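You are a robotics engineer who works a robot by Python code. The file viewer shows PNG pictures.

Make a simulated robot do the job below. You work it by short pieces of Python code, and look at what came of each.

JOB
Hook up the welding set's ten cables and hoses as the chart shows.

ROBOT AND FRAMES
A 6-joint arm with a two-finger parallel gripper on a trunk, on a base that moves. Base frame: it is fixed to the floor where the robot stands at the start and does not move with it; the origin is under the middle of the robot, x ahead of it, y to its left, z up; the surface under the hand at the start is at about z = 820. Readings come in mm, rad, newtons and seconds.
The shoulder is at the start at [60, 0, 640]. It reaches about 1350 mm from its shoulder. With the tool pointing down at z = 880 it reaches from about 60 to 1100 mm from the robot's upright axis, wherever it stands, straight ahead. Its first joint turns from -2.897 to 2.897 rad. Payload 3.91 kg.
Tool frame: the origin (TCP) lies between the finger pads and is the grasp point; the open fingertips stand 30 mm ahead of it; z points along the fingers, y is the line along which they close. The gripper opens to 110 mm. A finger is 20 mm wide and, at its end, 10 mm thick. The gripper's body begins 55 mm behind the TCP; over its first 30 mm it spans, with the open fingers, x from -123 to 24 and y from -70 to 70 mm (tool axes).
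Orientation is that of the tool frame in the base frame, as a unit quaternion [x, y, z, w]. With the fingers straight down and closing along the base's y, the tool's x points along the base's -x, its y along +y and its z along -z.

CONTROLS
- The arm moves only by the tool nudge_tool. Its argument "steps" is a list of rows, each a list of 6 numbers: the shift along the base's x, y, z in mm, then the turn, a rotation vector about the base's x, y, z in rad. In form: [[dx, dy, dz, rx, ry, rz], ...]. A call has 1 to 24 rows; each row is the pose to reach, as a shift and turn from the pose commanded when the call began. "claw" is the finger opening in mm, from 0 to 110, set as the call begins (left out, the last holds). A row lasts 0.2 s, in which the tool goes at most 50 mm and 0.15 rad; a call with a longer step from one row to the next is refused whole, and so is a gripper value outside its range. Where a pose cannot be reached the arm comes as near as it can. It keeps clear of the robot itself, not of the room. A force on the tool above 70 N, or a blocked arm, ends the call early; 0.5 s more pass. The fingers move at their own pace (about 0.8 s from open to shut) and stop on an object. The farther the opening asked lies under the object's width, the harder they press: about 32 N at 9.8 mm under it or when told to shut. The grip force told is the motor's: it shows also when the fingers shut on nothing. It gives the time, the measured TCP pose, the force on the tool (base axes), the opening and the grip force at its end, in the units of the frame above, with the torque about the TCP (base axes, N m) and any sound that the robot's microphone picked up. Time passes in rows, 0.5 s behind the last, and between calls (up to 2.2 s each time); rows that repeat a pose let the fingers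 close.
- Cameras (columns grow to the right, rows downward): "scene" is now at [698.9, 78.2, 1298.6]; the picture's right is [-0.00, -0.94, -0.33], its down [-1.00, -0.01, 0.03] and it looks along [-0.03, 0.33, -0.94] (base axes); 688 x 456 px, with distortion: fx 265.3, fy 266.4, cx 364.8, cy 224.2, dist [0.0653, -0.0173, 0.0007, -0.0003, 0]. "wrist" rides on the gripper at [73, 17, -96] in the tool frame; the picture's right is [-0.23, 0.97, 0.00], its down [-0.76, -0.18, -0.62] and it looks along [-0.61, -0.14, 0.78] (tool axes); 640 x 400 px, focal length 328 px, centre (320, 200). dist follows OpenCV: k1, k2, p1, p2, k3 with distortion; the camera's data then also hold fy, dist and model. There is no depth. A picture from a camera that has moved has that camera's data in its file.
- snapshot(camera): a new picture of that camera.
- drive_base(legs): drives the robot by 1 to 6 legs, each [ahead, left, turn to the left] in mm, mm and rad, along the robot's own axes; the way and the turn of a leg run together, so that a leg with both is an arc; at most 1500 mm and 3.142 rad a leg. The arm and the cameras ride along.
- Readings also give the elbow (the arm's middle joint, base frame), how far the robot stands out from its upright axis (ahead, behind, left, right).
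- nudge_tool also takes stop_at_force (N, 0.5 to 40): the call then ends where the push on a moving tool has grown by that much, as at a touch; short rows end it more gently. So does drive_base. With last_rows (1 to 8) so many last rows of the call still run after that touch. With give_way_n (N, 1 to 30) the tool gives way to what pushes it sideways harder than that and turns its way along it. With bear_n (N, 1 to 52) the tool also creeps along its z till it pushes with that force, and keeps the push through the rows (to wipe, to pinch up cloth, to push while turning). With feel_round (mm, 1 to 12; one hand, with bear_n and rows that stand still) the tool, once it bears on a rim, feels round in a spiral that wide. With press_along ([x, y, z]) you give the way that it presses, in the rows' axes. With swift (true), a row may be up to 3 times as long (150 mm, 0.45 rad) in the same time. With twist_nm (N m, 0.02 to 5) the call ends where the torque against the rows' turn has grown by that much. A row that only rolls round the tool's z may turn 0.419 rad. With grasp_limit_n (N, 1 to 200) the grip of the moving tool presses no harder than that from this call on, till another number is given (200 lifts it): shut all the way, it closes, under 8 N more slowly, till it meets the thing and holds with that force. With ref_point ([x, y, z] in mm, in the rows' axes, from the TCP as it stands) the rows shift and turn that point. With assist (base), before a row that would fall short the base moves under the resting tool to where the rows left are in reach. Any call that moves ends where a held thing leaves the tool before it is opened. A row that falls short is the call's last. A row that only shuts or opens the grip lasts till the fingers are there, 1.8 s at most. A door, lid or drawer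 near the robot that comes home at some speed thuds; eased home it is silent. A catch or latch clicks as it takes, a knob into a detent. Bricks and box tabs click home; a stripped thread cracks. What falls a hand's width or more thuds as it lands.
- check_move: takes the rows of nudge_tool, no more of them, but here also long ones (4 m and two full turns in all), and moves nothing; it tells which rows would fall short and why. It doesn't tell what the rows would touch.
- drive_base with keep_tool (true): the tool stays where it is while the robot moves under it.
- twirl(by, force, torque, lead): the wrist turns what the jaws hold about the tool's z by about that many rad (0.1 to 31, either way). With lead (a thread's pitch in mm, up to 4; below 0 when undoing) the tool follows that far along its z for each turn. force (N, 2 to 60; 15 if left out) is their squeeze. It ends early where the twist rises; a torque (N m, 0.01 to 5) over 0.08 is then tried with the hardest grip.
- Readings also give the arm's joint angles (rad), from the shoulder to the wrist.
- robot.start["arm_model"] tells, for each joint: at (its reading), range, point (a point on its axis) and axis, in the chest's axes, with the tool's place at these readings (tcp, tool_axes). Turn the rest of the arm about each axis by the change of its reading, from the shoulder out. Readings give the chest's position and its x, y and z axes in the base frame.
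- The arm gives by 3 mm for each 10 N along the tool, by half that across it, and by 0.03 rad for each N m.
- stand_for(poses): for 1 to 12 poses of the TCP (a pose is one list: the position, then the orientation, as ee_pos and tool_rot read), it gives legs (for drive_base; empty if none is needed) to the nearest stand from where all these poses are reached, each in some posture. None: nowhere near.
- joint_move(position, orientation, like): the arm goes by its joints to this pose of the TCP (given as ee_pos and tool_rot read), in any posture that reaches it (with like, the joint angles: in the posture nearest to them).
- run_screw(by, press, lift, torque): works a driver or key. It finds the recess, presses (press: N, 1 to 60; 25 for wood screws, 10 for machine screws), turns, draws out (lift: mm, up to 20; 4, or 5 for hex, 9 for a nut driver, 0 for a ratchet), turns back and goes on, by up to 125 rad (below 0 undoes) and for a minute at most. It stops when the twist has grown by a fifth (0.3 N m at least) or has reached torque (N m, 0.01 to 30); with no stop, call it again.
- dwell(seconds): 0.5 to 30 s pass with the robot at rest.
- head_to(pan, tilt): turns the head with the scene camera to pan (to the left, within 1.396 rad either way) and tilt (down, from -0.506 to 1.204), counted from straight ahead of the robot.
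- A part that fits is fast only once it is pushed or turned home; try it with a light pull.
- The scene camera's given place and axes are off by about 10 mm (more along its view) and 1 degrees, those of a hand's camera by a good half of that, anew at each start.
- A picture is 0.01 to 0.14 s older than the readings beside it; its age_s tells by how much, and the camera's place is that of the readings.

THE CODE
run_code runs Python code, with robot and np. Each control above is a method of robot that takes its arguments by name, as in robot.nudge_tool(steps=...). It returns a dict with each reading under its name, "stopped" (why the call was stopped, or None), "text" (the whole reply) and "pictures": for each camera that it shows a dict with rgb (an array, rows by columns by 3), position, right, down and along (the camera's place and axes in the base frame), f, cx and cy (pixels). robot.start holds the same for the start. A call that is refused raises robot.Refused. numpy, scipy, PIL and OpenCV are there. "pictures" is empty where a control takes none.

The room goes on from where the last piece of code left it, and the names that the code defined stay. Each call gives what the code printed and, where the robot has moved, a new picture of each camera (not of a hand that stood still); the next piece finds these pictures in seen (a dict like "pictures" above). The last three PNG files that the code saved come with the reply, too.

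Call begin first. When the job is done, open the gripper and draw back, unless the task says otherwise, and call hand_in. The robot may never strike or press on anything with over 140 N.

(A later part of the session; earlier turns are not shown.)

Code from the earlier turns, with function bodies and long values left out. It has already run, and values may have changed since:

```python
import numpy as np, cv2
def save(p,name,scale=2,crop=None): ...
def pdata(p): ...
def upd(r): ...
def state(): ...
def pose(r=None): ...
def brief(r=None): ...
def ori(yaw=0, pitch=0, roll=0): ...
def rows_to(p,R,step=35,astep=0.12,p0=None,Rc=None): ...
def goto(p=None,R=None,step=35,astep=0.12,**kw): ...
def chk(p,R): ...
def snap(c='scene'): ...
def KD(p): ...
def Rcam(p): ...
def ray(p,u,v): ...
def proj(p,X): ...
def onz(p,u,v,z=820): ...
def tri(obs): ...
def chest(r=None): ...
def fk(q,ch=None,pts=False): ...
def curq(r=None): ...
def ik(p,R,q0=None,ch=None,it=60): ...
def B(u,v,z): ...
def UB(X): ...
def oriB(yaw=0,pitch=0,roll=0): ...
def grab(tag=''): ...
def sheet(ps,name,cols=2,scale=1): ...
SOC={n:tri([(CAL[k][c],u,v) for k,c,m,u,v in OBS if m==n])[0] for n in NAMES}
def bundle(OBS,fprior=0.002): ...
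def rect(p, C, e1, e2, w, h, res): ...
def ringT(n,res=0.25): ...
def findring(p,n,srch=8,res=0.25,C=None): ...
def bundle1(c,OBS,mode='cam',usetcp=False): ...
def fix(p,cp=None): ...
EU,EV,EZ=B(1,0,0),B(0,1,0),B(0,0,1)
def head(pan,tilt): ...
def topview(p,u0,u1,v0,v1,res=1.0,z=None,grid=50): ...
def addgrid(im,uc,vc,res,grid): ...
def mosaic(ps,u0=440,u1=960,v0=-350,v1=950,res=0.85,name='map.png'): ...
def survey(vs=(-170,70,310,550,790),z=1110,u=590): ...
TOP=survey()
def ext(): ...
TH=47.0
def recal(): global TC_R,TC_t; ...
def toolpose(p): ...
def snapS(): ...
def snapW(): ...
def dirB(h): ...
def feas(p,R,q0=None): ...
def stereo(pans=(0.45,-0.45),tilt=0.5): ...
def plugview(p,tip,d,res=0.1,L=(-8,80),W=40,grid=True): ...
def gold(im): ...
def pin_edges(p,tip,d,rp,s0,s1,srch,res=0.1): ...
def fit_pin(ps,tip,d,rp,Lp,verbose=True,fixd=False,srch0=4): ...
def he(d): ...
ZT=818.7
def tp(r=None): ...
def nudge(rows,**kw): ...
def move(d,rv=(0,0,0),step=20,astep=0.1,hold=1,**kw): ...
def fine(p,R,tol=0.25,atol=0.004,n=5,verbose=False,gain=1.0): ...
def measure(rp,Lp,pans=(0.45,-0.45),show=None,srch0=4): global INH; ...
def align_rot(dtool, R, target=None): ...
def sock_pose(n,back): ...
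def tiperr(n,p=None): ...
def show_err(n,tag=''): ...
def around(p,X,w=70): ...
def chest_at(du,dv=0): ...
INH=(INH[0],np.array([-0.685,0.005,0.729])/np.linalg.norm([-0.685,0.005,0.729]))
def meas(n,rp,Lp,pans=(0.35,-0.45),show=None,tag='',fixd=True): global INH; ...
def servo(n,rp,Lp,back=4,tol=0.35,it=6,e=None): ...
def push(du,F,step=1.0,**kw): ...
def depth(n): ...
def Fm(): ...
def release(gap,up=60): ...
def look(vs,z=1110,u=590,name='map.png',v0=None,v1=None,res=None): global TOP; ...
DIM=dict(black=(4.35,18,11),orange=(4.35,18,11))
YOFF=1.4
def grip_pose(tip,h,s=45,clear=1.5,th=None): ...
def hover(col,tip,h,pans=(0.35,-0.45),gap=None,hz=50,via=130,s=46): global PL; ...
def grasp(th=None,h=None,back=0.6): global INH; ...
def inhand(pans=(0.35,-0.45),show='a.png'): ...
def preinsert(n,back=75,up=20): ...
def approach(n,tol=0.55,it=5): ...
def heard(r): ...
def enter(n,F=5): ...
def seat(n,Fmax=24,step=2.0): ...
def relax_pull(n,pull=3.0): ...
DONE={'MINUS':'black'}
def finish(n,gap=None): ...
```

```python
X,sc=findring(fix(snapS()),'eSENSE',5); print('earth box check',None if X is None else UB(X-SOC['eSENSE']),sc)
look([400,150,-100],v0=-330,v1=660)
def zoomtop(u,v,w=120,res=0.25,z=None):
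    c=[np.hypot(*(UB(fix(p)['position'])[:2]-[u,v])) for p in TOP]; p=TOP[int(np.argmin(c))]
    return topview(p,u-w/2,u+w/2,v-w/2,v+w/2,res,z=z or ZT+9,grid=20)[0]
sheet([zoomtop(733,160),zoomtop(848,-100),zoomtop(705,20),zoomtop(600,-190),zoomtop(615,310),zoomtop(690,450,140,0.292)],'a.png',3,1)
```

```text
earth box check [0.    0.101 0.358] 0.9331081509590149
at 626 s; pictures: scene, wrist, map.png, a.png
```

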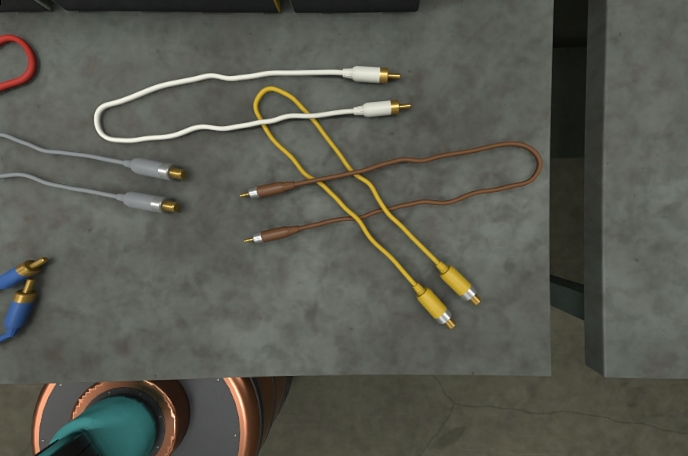

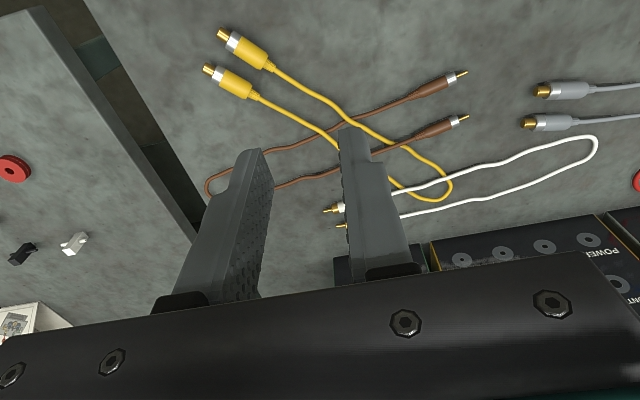

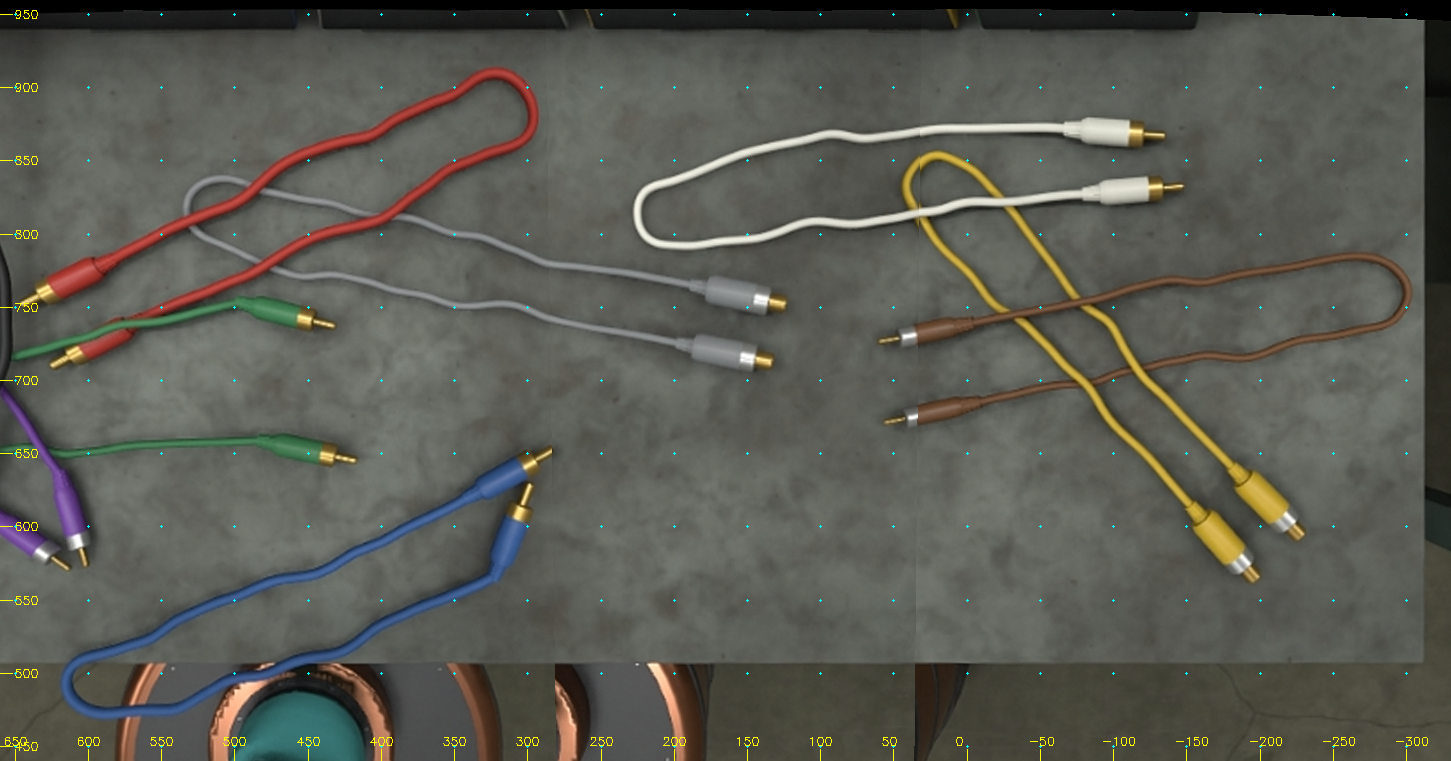

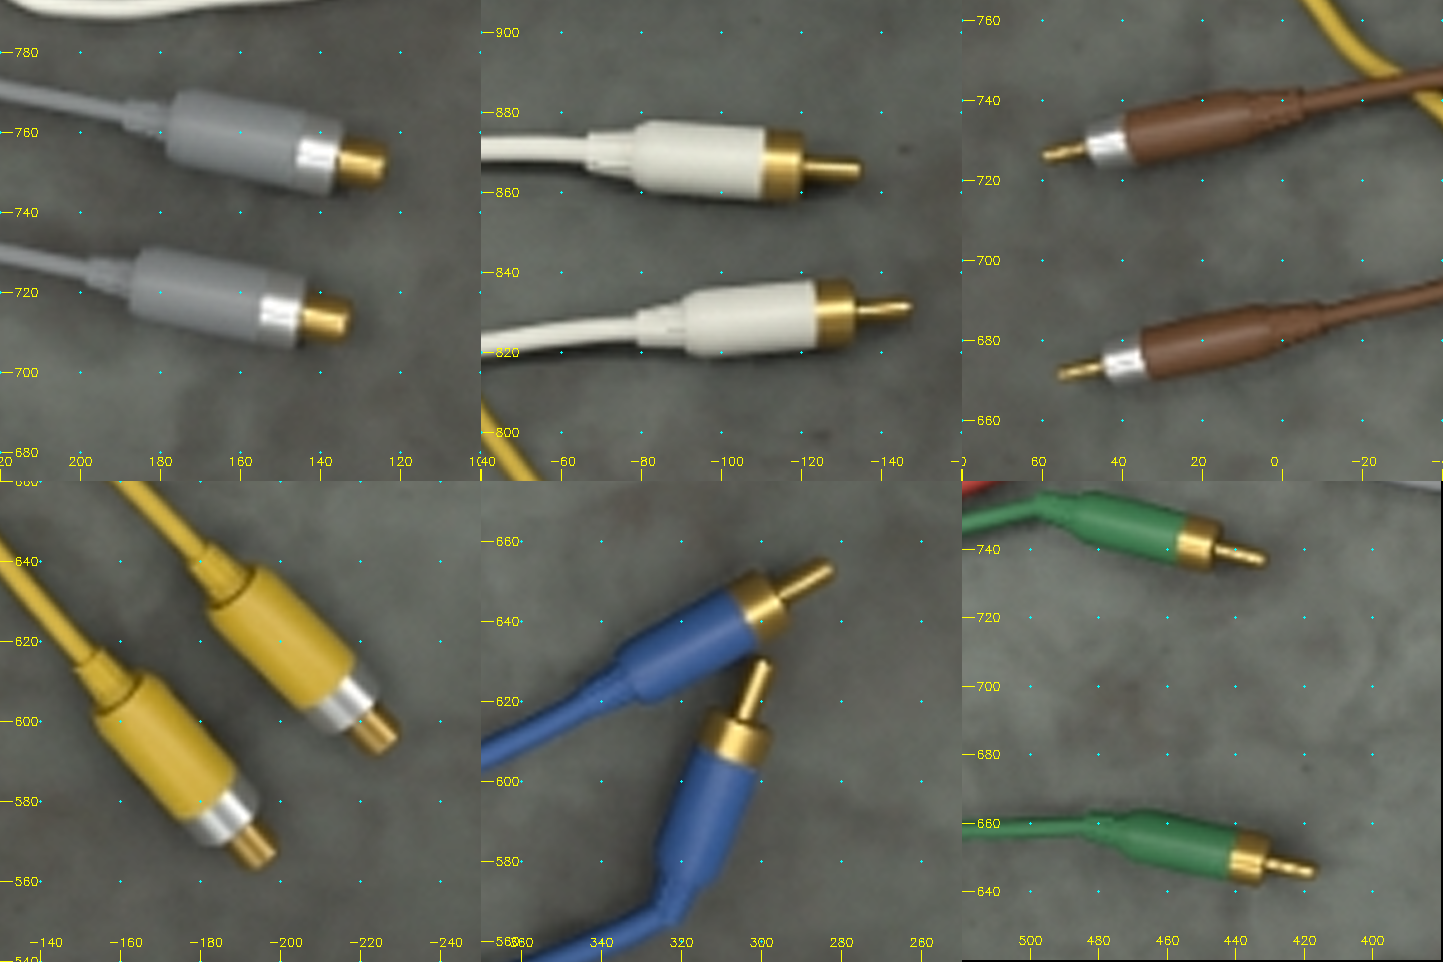

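```python
DIM.update(grey=(6.0,12,10),yellow=(6.0,12,10.5),white=(2.7,15,9),green=(2.7,15,9),brown=(1.95,12,7),purple=(1.95,12,7),blue=(3.35,16,9),red=(3.35,16,9))
goto(B(680,180,1080),oriB(-98,TH))
hover('grey',(713,132),-98,s=39)
```

```text
feasible True [ 0.31  0.05  2.07 -0.94  1.1   1.9 ] True [ 0.31 -0.03  1.9  -0.86  1.26  1.69]
pin tip [712.37 132.89 829.02] head -101.1 elev 3.1 res 0.09 w [11.62, 11.72, 11.71] n [12, 11, 12]
at 638 s; pictures: scene, wrist, a.png
```

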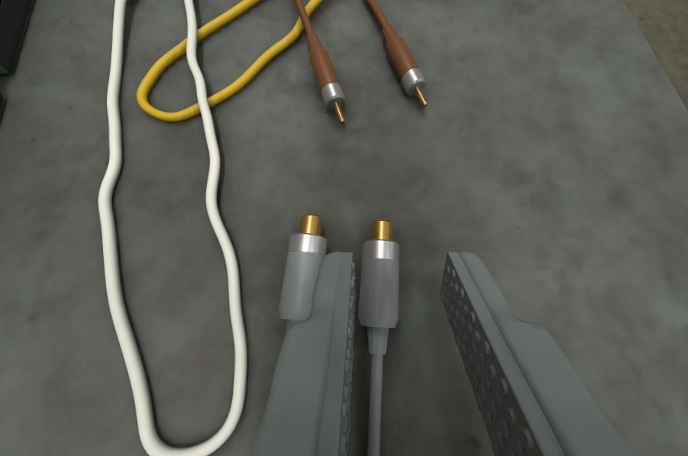

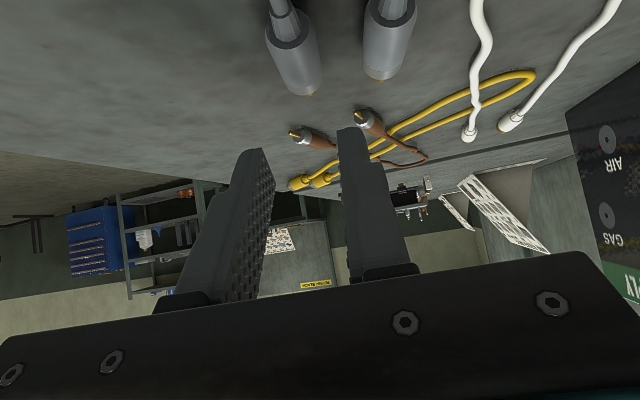

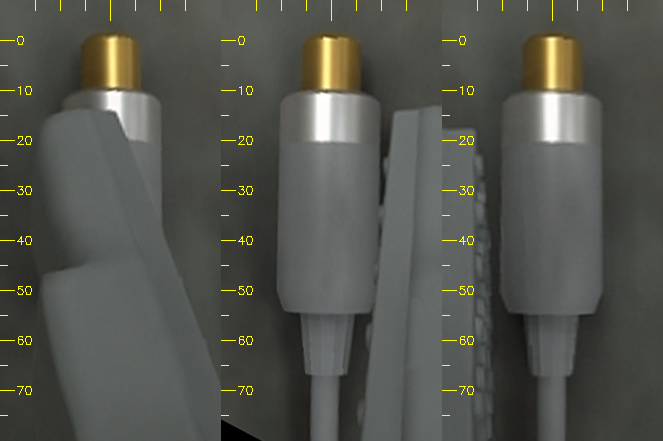

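```python
def lookaround(pans=(-0.8,0.8),tilt=0.68,name='a.png'):
    P=[]
    for pa in pans:
        upd(robot.head_to(pan=pa,tilt=0.48)); upd(robot.head_to(pan=pa,tilt=tilt)); P.append(snapS()); upd(robot.head_to(pan=pa,tilt=0.48))
    head(0,0.5); sheet(P,name,2,1); return P
def path(pts,step=7,astep=0.03,q=True):
    for u,v,z,y,th in pts:
        ok,qq=feas(B(u,v,z),oriB(y,th))
        if not ok: print('NOT FEASIBLE',(u,v,z,y,th),qq.round(2)); raise RuntimeError('reach')
        r=goto(B(u,v,z),oriB(y,th),step=step,astep=astep)
        F=UB(r['wrist_force']); print((u,v,z,y,th),'F',F.round(1),'gap',r['finger_gap'],heard(r))
        if r['stopped'] or np.linalg.norm(F)>7: raise RuntimeError('force')
grasp(h=-100.2)
move([0,0,30],step=8)
path([(712,150,950,-100,45),(700,90,1050,-100,35),(690,70,1150,-100,20)])
P=lookaround()
```

```text
STOPPED: stopped in row 16: the force on the tool changed by as much as was asked; the commanded pose now lies on the row's line, as far along as the tool got
touch dz 1.6 lateral -0.2 F [0.9, 0.7, 1.4]
gap 18.4 gf 31.9 F [-0.6, -0.6, -0.5]
expected in hand [-23.1   1.4  53.5] [-0.682  0.     0.731]
(712, 150, 950, -100, 45) F [ 0.1  0.7 -0.2] gap 18.4 []
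(700, 90, 1050, -100, 35) F [-0.4 -0.1 -0.3] gap 18.4 []
(690, 70, 1150, -100, 20) F [0.1 0.2 0.1] gap 18.4 []
at 667 s; pictures: scene, wrist, a.png
```

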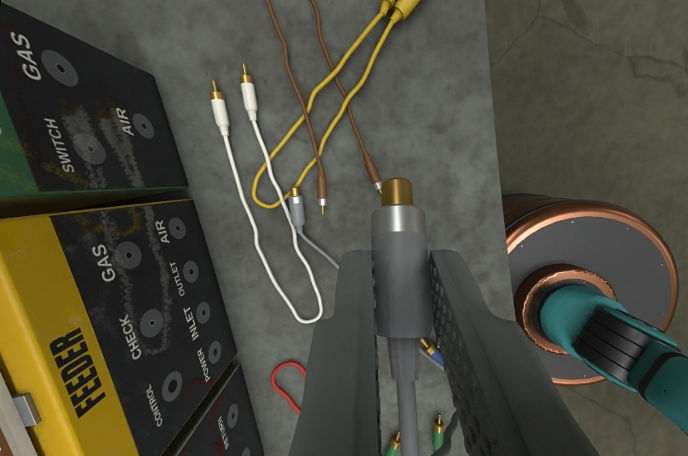

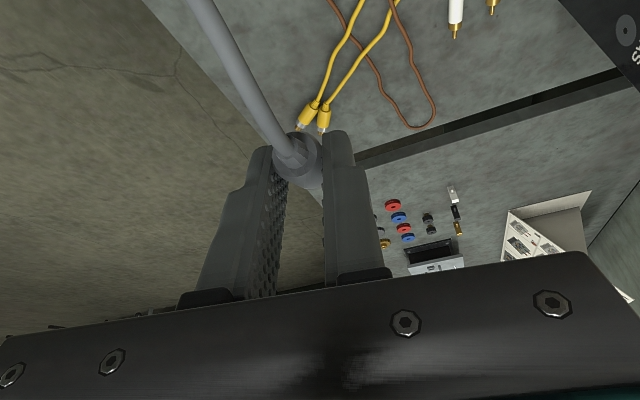

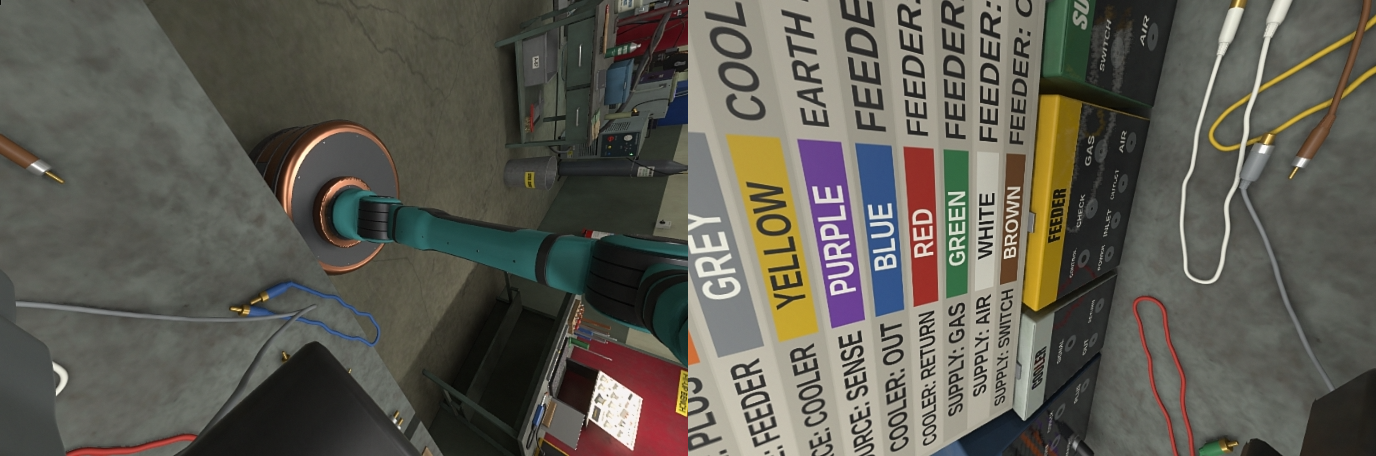

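```python
path([(670,40,1250,-85,20),(680,0,1350,-70,32),(690,-30,1440,-70,45)])
P=lookaround((-0.6,0.8),0.62)
```

```text
(670, 40, 1250, -85, 20) F [-0.1 -0.4 -1. ] gap 18.3 []
(680, 0, 1350, -70, 32) F [ 0.2  0.3 -0.2] gap 18.3 []
(690, -30, 1440, -70, 45) F [ 0.5  0.3 -0.9] gap 18.3 []
at 687 s; pictures: scene, wrist, a.png
```

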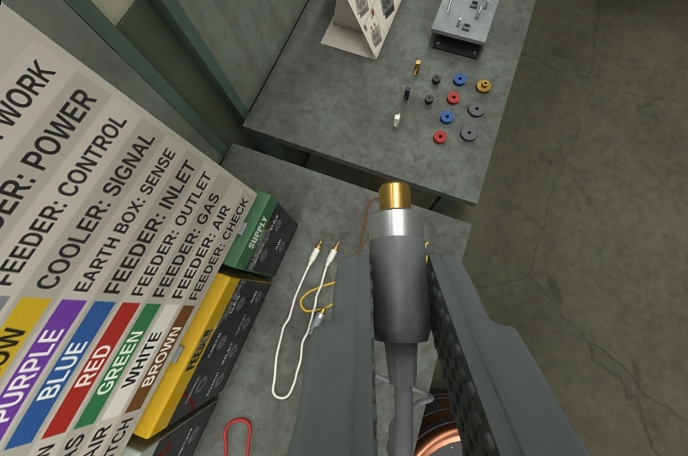

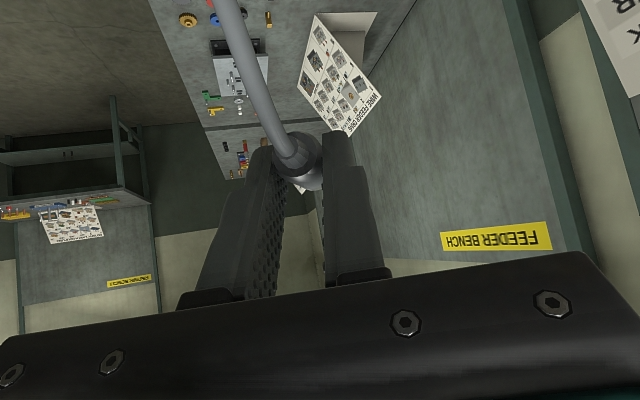

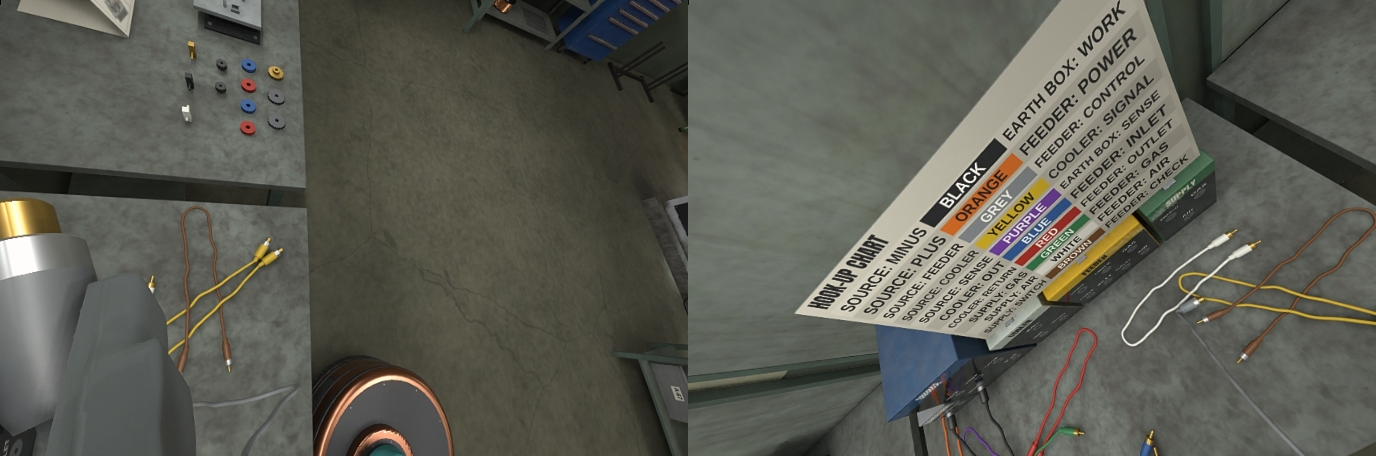

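```python
def place(tip,h,gap=None):
    p,R=grip_pose(tip,h,PL['s'],0)
    goto(p+[0,0,25],R,step=7,astep=0.03)
    x,_=toolpose(snapS()); r=move([0,0,p[2]-3-x[2]],step=2,hold=0,stop_at_force=3)
    x,_=toolpose(snapS()); print('place dz',(x[2]-p[2]).round(1))
    if r['wrist_force'][2]>0.8: move([0,0,0.6],hold=0)
    nudge([[0]*6]*5,claw=gap or 2*DIM[PL['col']][2]+10); move([0,0,25],step=6,hold=0); move([0,0,90],step=20)
path([(660,-40,1320,-65,40),(620,-50,1150,-60,40),(590,-53,980,-60,45)])
place((610,-100),-60)
look([-60,220,500],v0=-330,v1=760)
```

```text
(660, -40, 1320, -65, 40) F [ 0.   0.1 -0.5] gap 18.3 []
(620, -50, 1150, -60, 40) F [ 0.  -0.5 -0.5] gap 18.3 []
(590, -53, 980, -60, 45) F [-0.6 -0.7 -0.6] gap 18.3 []
STOPPED: stopped in row 15: the force on the tool changed by as much as was asked; the commanded pose now lies on the row's line, as far along as the tool got
place dz 2.1
at 725 s; pictures: scene, wrist, map.png
```

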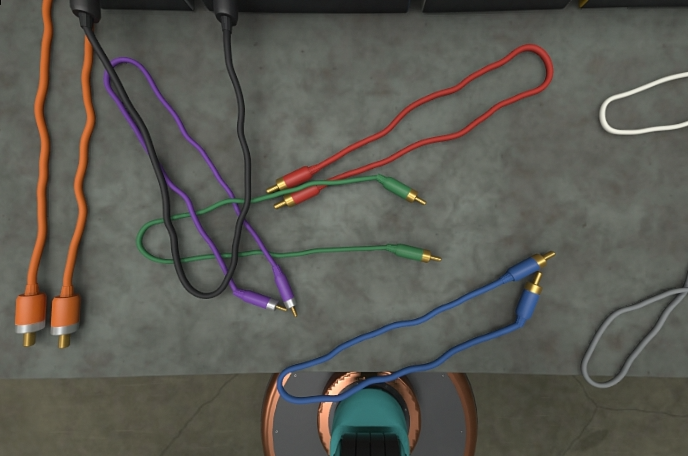

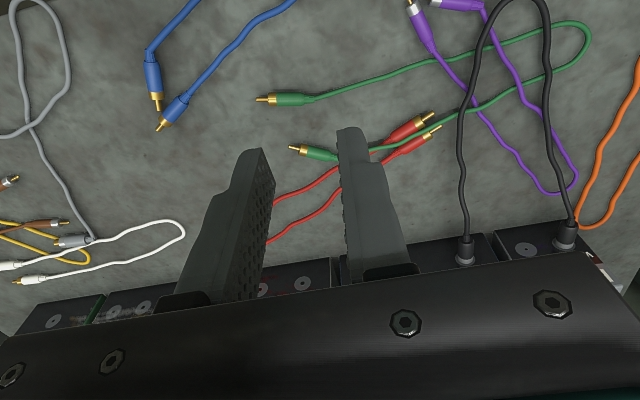

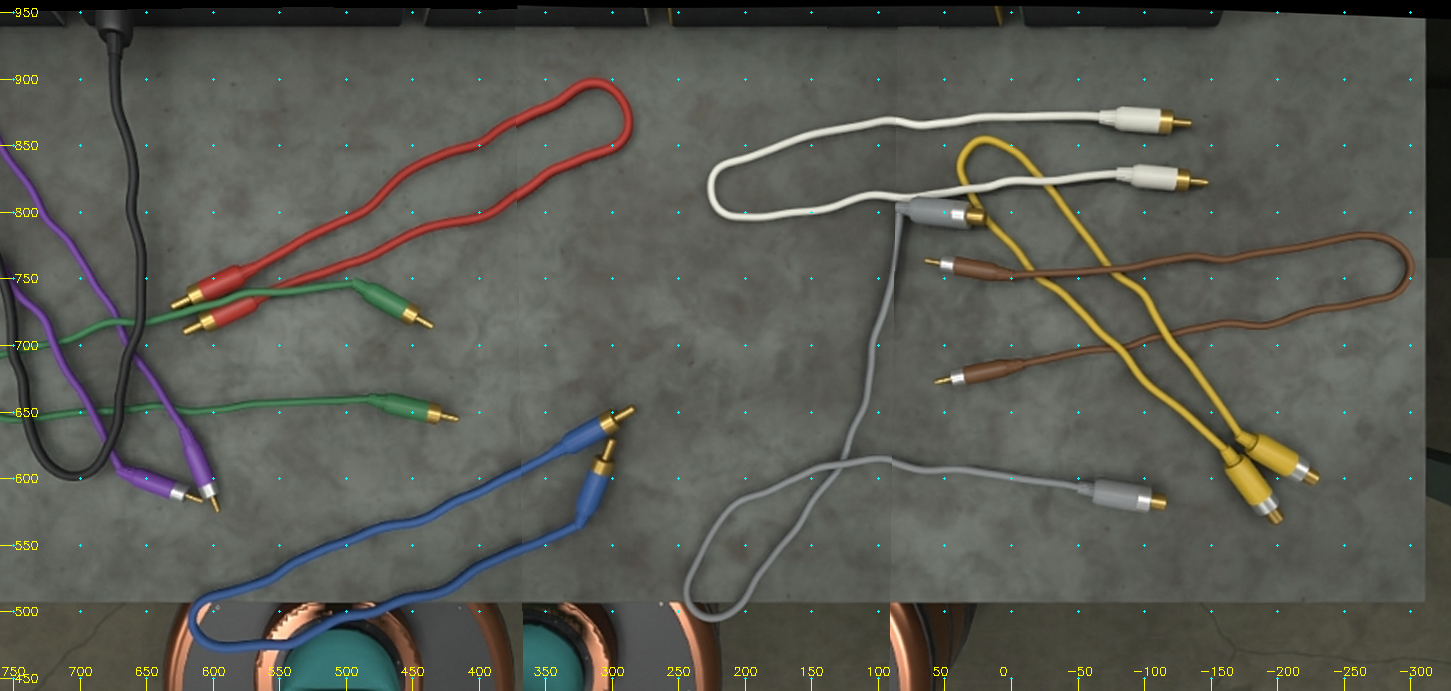

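```python
look([700],v0=500,v1=930,res=0.45)
for tip,h in (((583,608),-110),((575,597),-163)):
    p,R=grip_pose(tip,h,39); print(feas(p,R),feas(p+[0,0,130],R))
```

```text
(True, array([-0.568,  0.012,  2.107, -0.458,  1.716,  2.597])) (True, array([-0.568, -0.064,  1.936, -0.488,  1.936,  2.481]))
(False, array([-0.254,  0.092,  2.015, -0.024,  1.856,  3.113])) (False, array([-0.254,  0.02 ,  1.847, -0.027,  2.096,  3.106]))
at 727 s; pictures: scene, wrist, map.png
```

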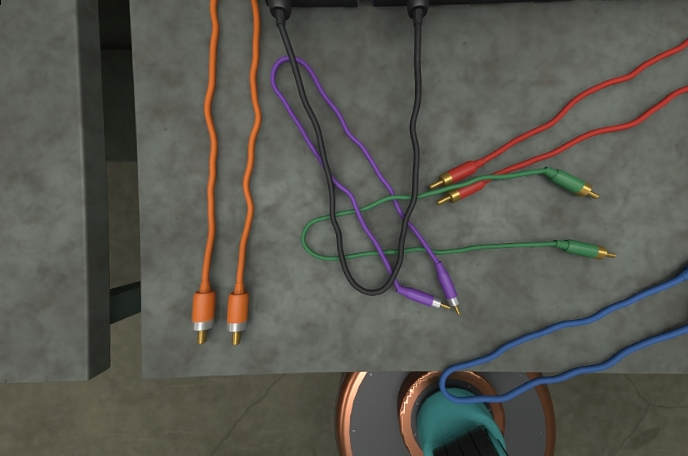

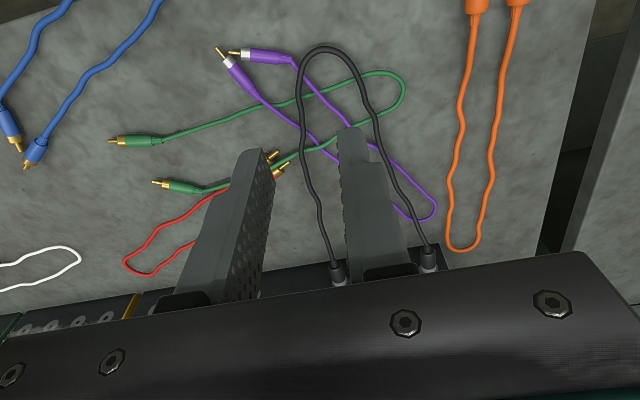

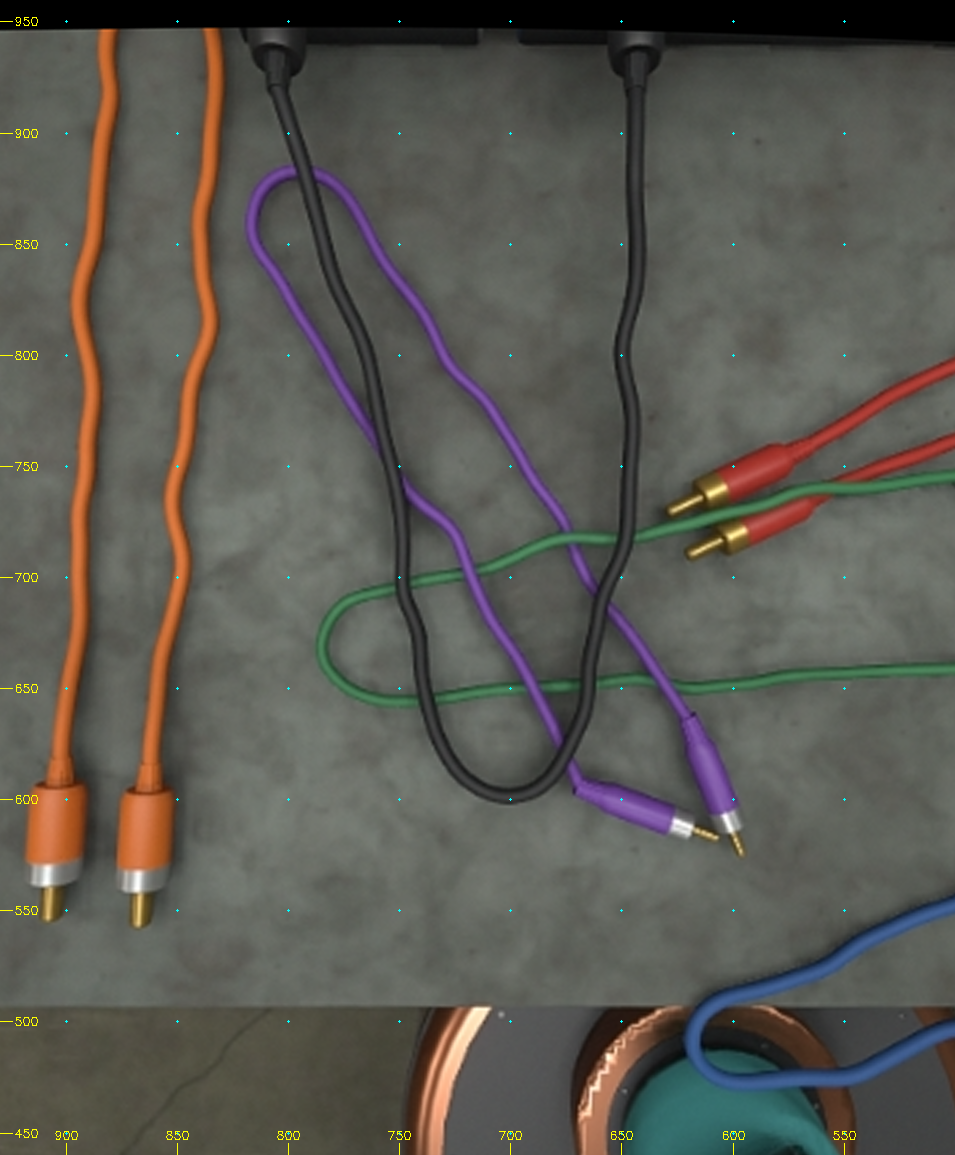

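```python
goto(B(600,670,1020),oriB(-110,40))
hover('purple',(583,607),-110,s=39,via=110)
```

```text
feasible True [-0.57  0.01  2.11 -0.46  1.72  2.6 ] True [-0.57 -0.06  1.97 -0.48  1.9   2.5 ]
pin tip [583.15 607.06 826.59] head -110.1 elev 5.9 res 0.08 w [3.44, 3.89, 3.73] n [13, 12, 13]
at 739 s; pictures: scene, wrist, a.png
```

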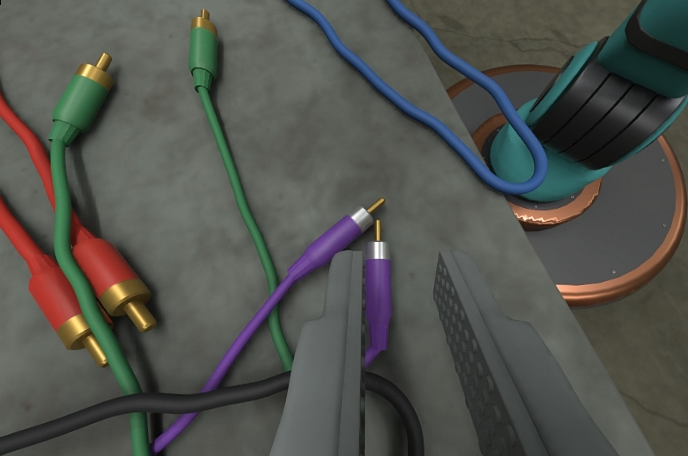

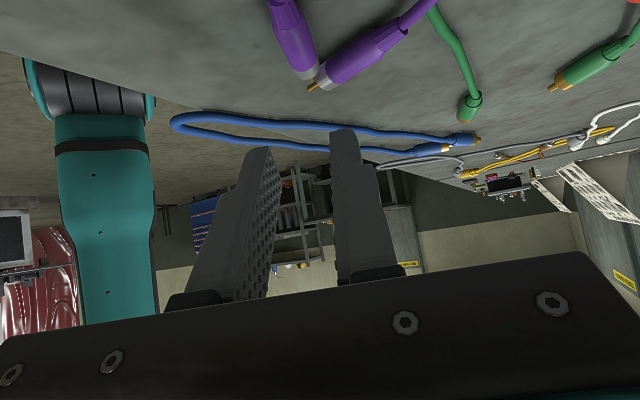

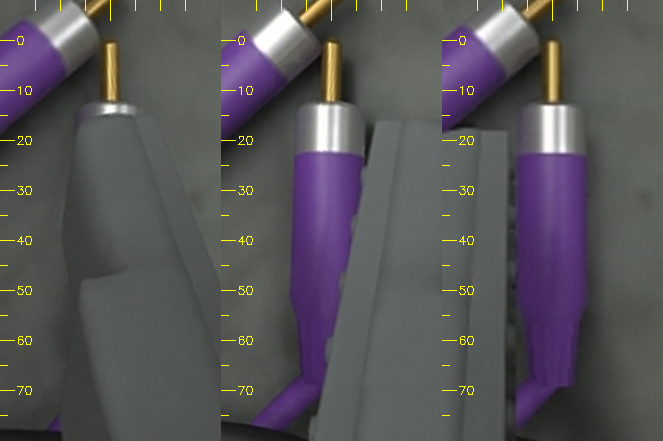

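```python
DIM['purple']=(1.8,13.5,6.8); DIM['brown']=(1.8,13.5,6.8); PL['s']=40
grasp(h=-109.5)
move([0,0,18],step=5)
path([(570,690,866,-105,47),(560,760,866,-100,47),(570,830,875,-95,47),(640,850,960,-70,40),(720,840,1060,-45,25)],step=6)
P=lookaround((-0.6,0.6),0.62)
```

```text
STOPPED: stopped in row 15: the force on the tool changed by as much as was asked; the commanded pose now lies on the row's line, as far along as the tool got
touch dz 1.7 lateral -1.8 F [0.9, -0.4, 1.4]
gap 12.5 gf 32.5 F [0.5, -0.3, 0.5]
expected in hand [-21.    1.4  54.2] [-0.682  0.     0.731]
(570, 690, 866, -105, 47) F [-0.6 -0.1 -0.2] gap 12.5 []
(560, 760, 866, -100, 47) F [0.  0.  0.3] gap 12.5 []
(570, 830, 875, -95, 47) F [-0.4 -1.   0.2] gap 12.5 []
(640, 850, 960, -70, 40) F [-0.7 -0.3 -0.1] gap 12.5 []
(720, 840, 1060, -45, 25) F [ 0.4 -0.4  0.1] gap 12.5 []
at 773 s; pictures: scene, wrist, a.png
```

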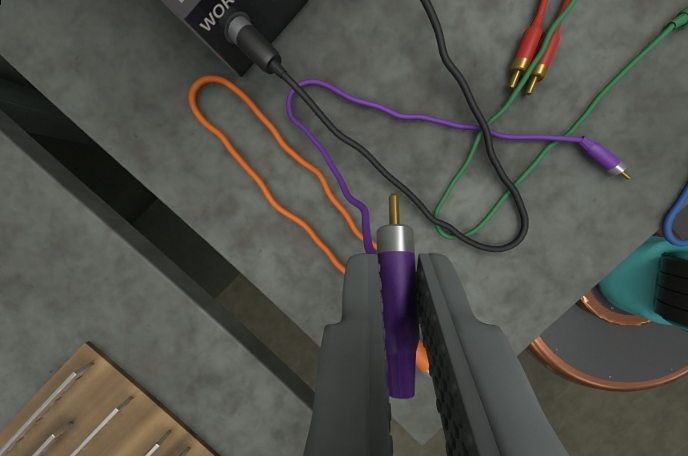

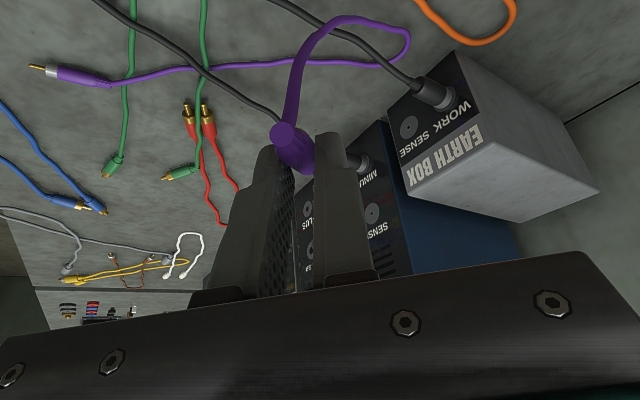

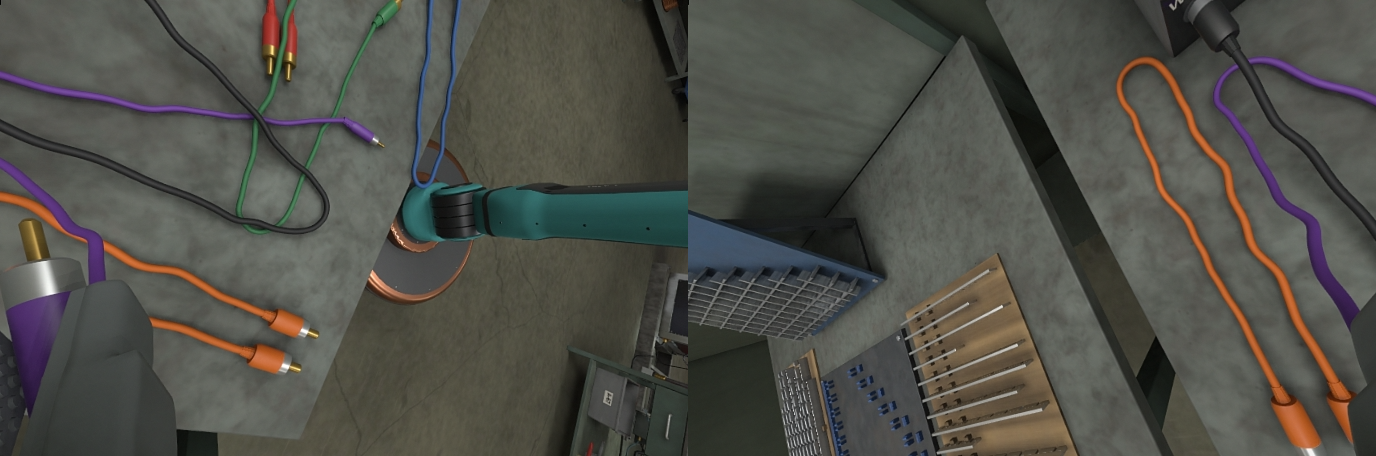

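```python
P=[]
head(-0.45,0.5)
for pt in [(780,890,1150,-40,15),(800,910,1230,-40,20),(810,915,1310,-40,28)]:
    path([pt],step=5); P.append(snapS())
sheet(P,'a.png',3,0.75)
```

```text
(780, 890, 1150, -40, 15) F [ 0.3  0.2 -0.3] gap 12.5 []
(800, 910, 1230, -40, 20) F [-0.9 -0.3 -1.1] gap 12.5 []
(810, 915, 1310, -40, 28) F [ 0.5 -0.3 -0.2] gap 12.5 []
at 788 s; pictures: scene, wrist, a.png
```

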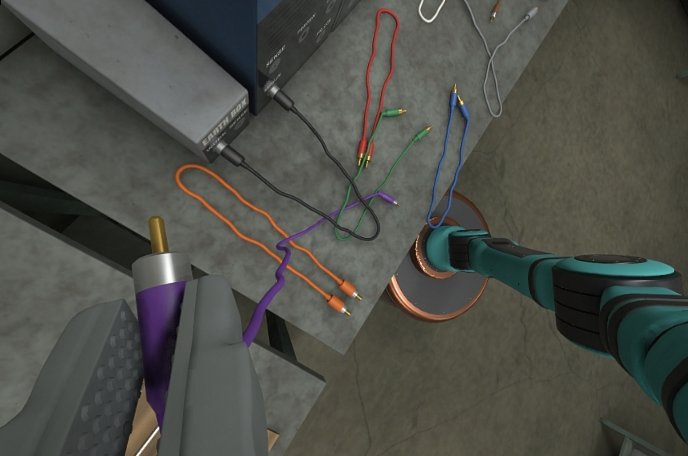

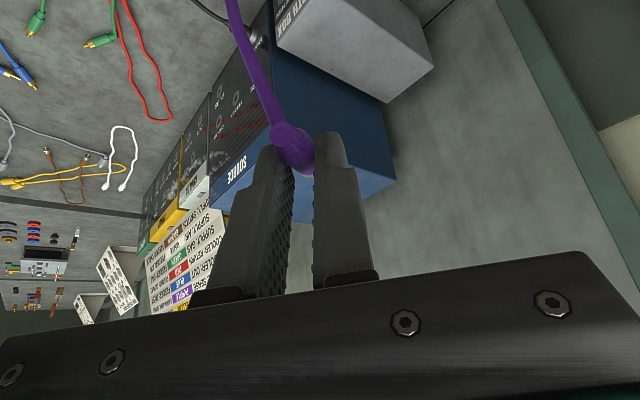

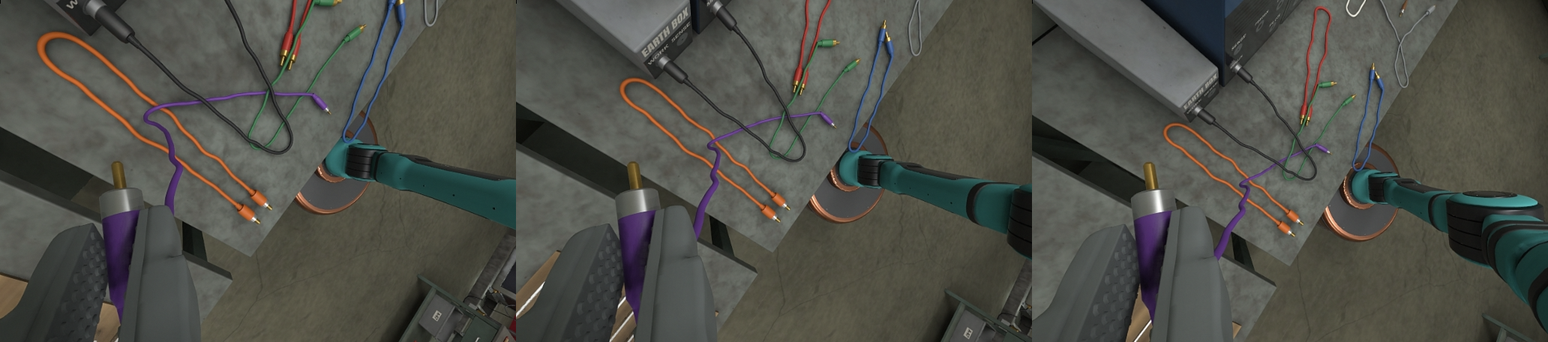

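```python
P=[snapS()]
for pt in [(800,935,1355,-40,33),(790,950,1400,-40,38),(780,950,1445,-40,43)]:
    path([pt],step=4); P.append(snapS())
sheet([topview(p,500,900,520,920,0.6)[0] for p in P],'a.png',2,1)
```

```text
NOT FEASIBLE (800, 935, 1355, -40, 33) [-0.76  0.59  0.19 -0.71  2.16  1.01]
Traceback (most recent call last):
  File "code62", line 4, in <module>
    path([pt],step=4); P.append(snapS())
    ~~~~^^^^^^^^^^^^^
  File "code55", line 10, in path
    if not ok: print('NOT FEASIBLE',(u,v,z,y,th),qq.round(2)); raise RuntimeError('reach')
                                                               ^^^^^^^^^^^^^^^^^^^^^^^^^^^
RuntimeError: reach
at 790 s; pictures: none, as the robot has not moved
```

```python
P=[]
head(-0.8,0.5); head(-0.8,0.68)
for pt in [(800,925,1330,0,25),(790,935,1370,10,30),(780,945,1410,15,35),(770,945,1450,15,40)]:
    path([pt],step=4); P.append(snapS())
sheet([topview(p,500,900,520,920,0.6)[0] for p in P],'a.png',2,1)
```

```text
(800, 925, 1330, 0, 25) F [ 0.2 -0.1 -0.4] gap 12.5 []
(790, 935, 1370, 10, 30) F [-0.1 -0.3 -1. ] gap 12.5 []
(780, 945, 1410, 15, 35) F [ 0.5 -0.8 -0.5] gap 12.5 []
(770, 945, 1450, 15, 40) F [0.8 1.2 0.4] gap 12.5 []
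at 808 s; pictures: scene, wrist, a.png
```

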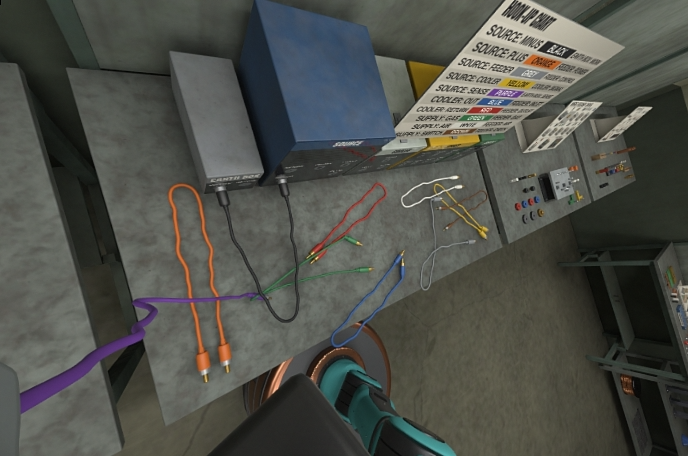

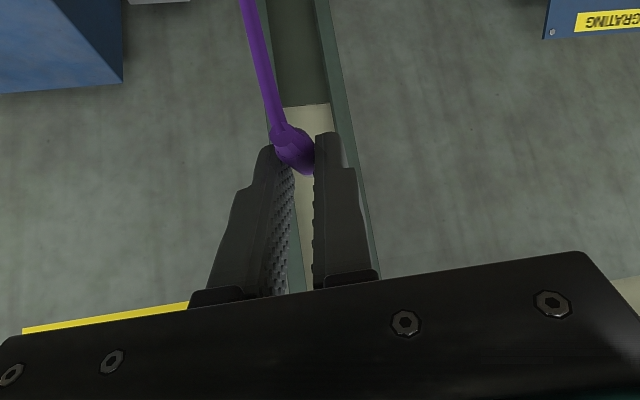

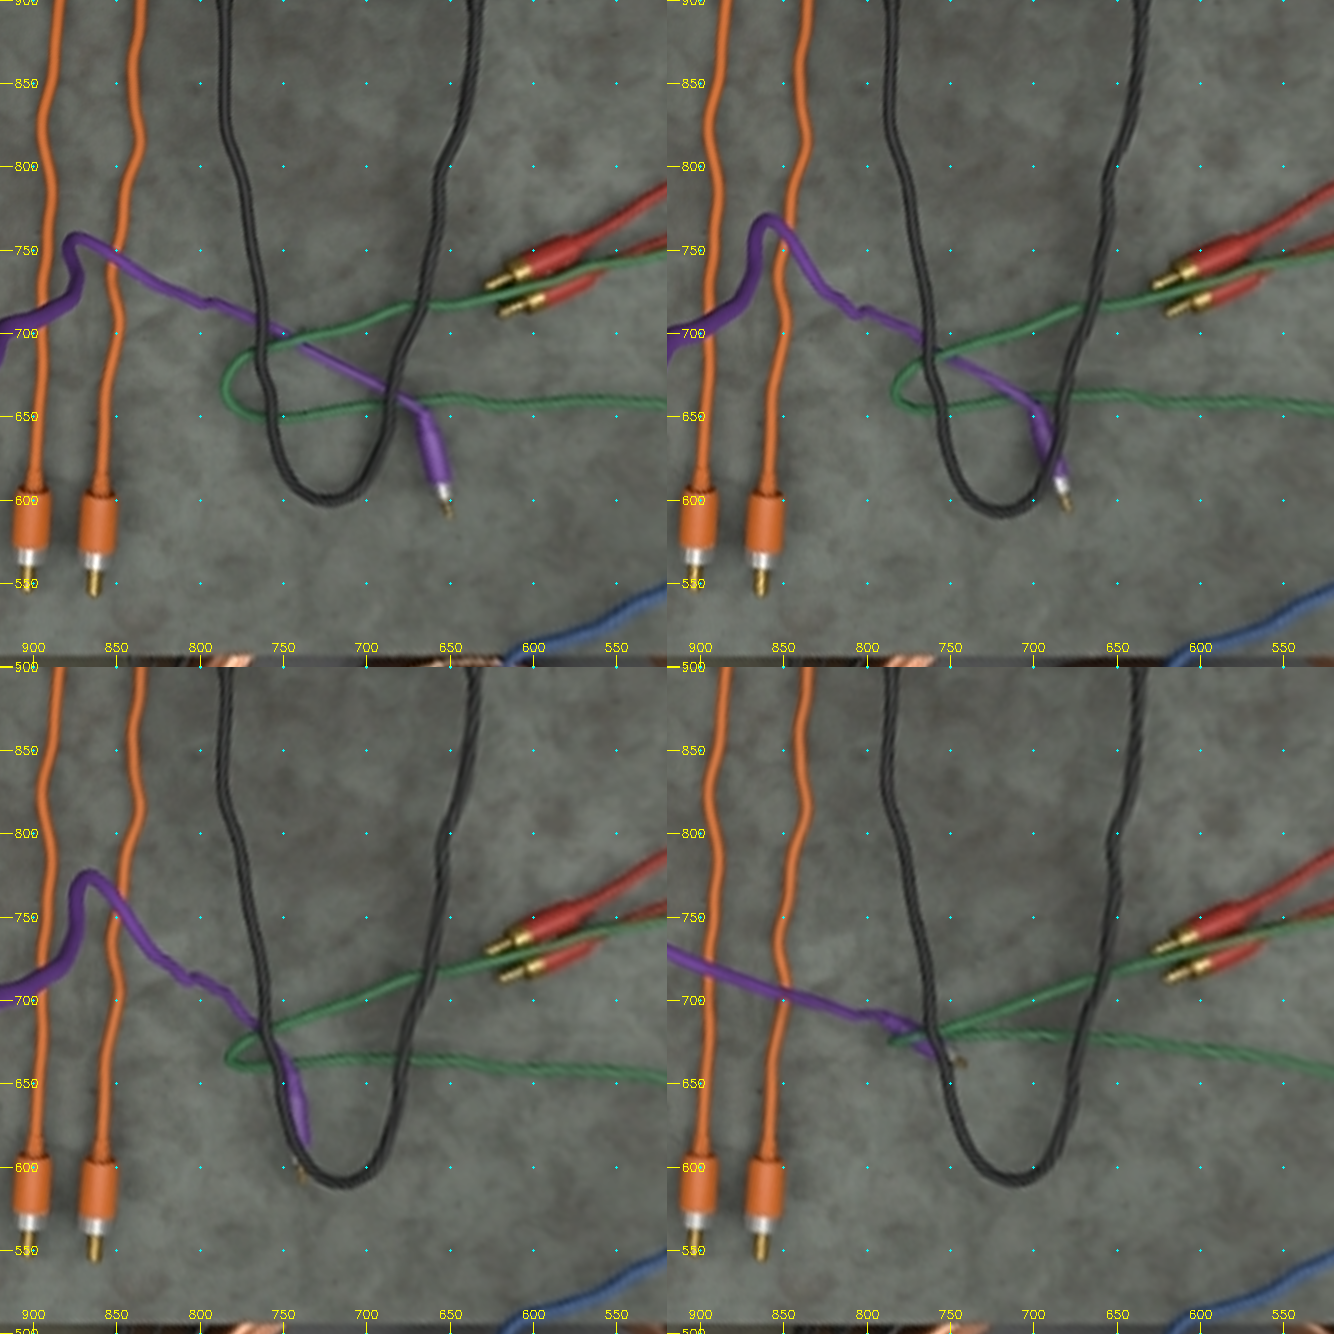

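```python
P=[]
for pt in [(765,945,1475,15,43),(760,940,1500,15,46),(755,920,1530,15,50)]:
    path([pt],step=3); P.append(snapS())
sheet([topview(p,500,900,560,980,0.8)[0] for p in P],'a.png',3,1)
```

```text
NOT FEASIBLE (765, 945, 1475, 15, 43) [-0.74  0.59 -0.09 -0.35  1.94  0.25]
Traceback (most recent call last):
  File "code64", line 4, in <module>
    path([pt],step=3); P.append(snapS())
    ~~~~^^^^^^^^^^^^^
  File "code55", line 10, in path
    if not ok: print('NOT FEASIBLE',(u,v,z,y,th),qq.round(2)); raise RuntimeError('reach')
                                                               ^^^^^^^^^^^^^^^^^^^^^^^^^^^
RuntimeError: reach
at 808 s; pictures: none, as the robot has not moved
```

```python
P=[]
for pt in [(765,940,1475,25,52),(760,930,1500,25,57),(755,915,1530,25,62)]:
    path([pt],step=3,astep=0.02); P.append(snapS())
sheet([topview(p,500,900,560,980,0.8)[0] for p in P],'a.png',3,1)
```

```text
(765, 940, 1475, 25, 52) F [ 0.2 -0.8 -0.2] gap 12.5 []
(760, 930, 1500, 25, 57) F [-0.2  0.  -0.5] gap 12.5 []
(755, 915, 1530, 25, 62) F [ 0.2 -0.4 -0.3] gap 12.5 []
at 820 s; pictures: scene, wrist, a.png
```

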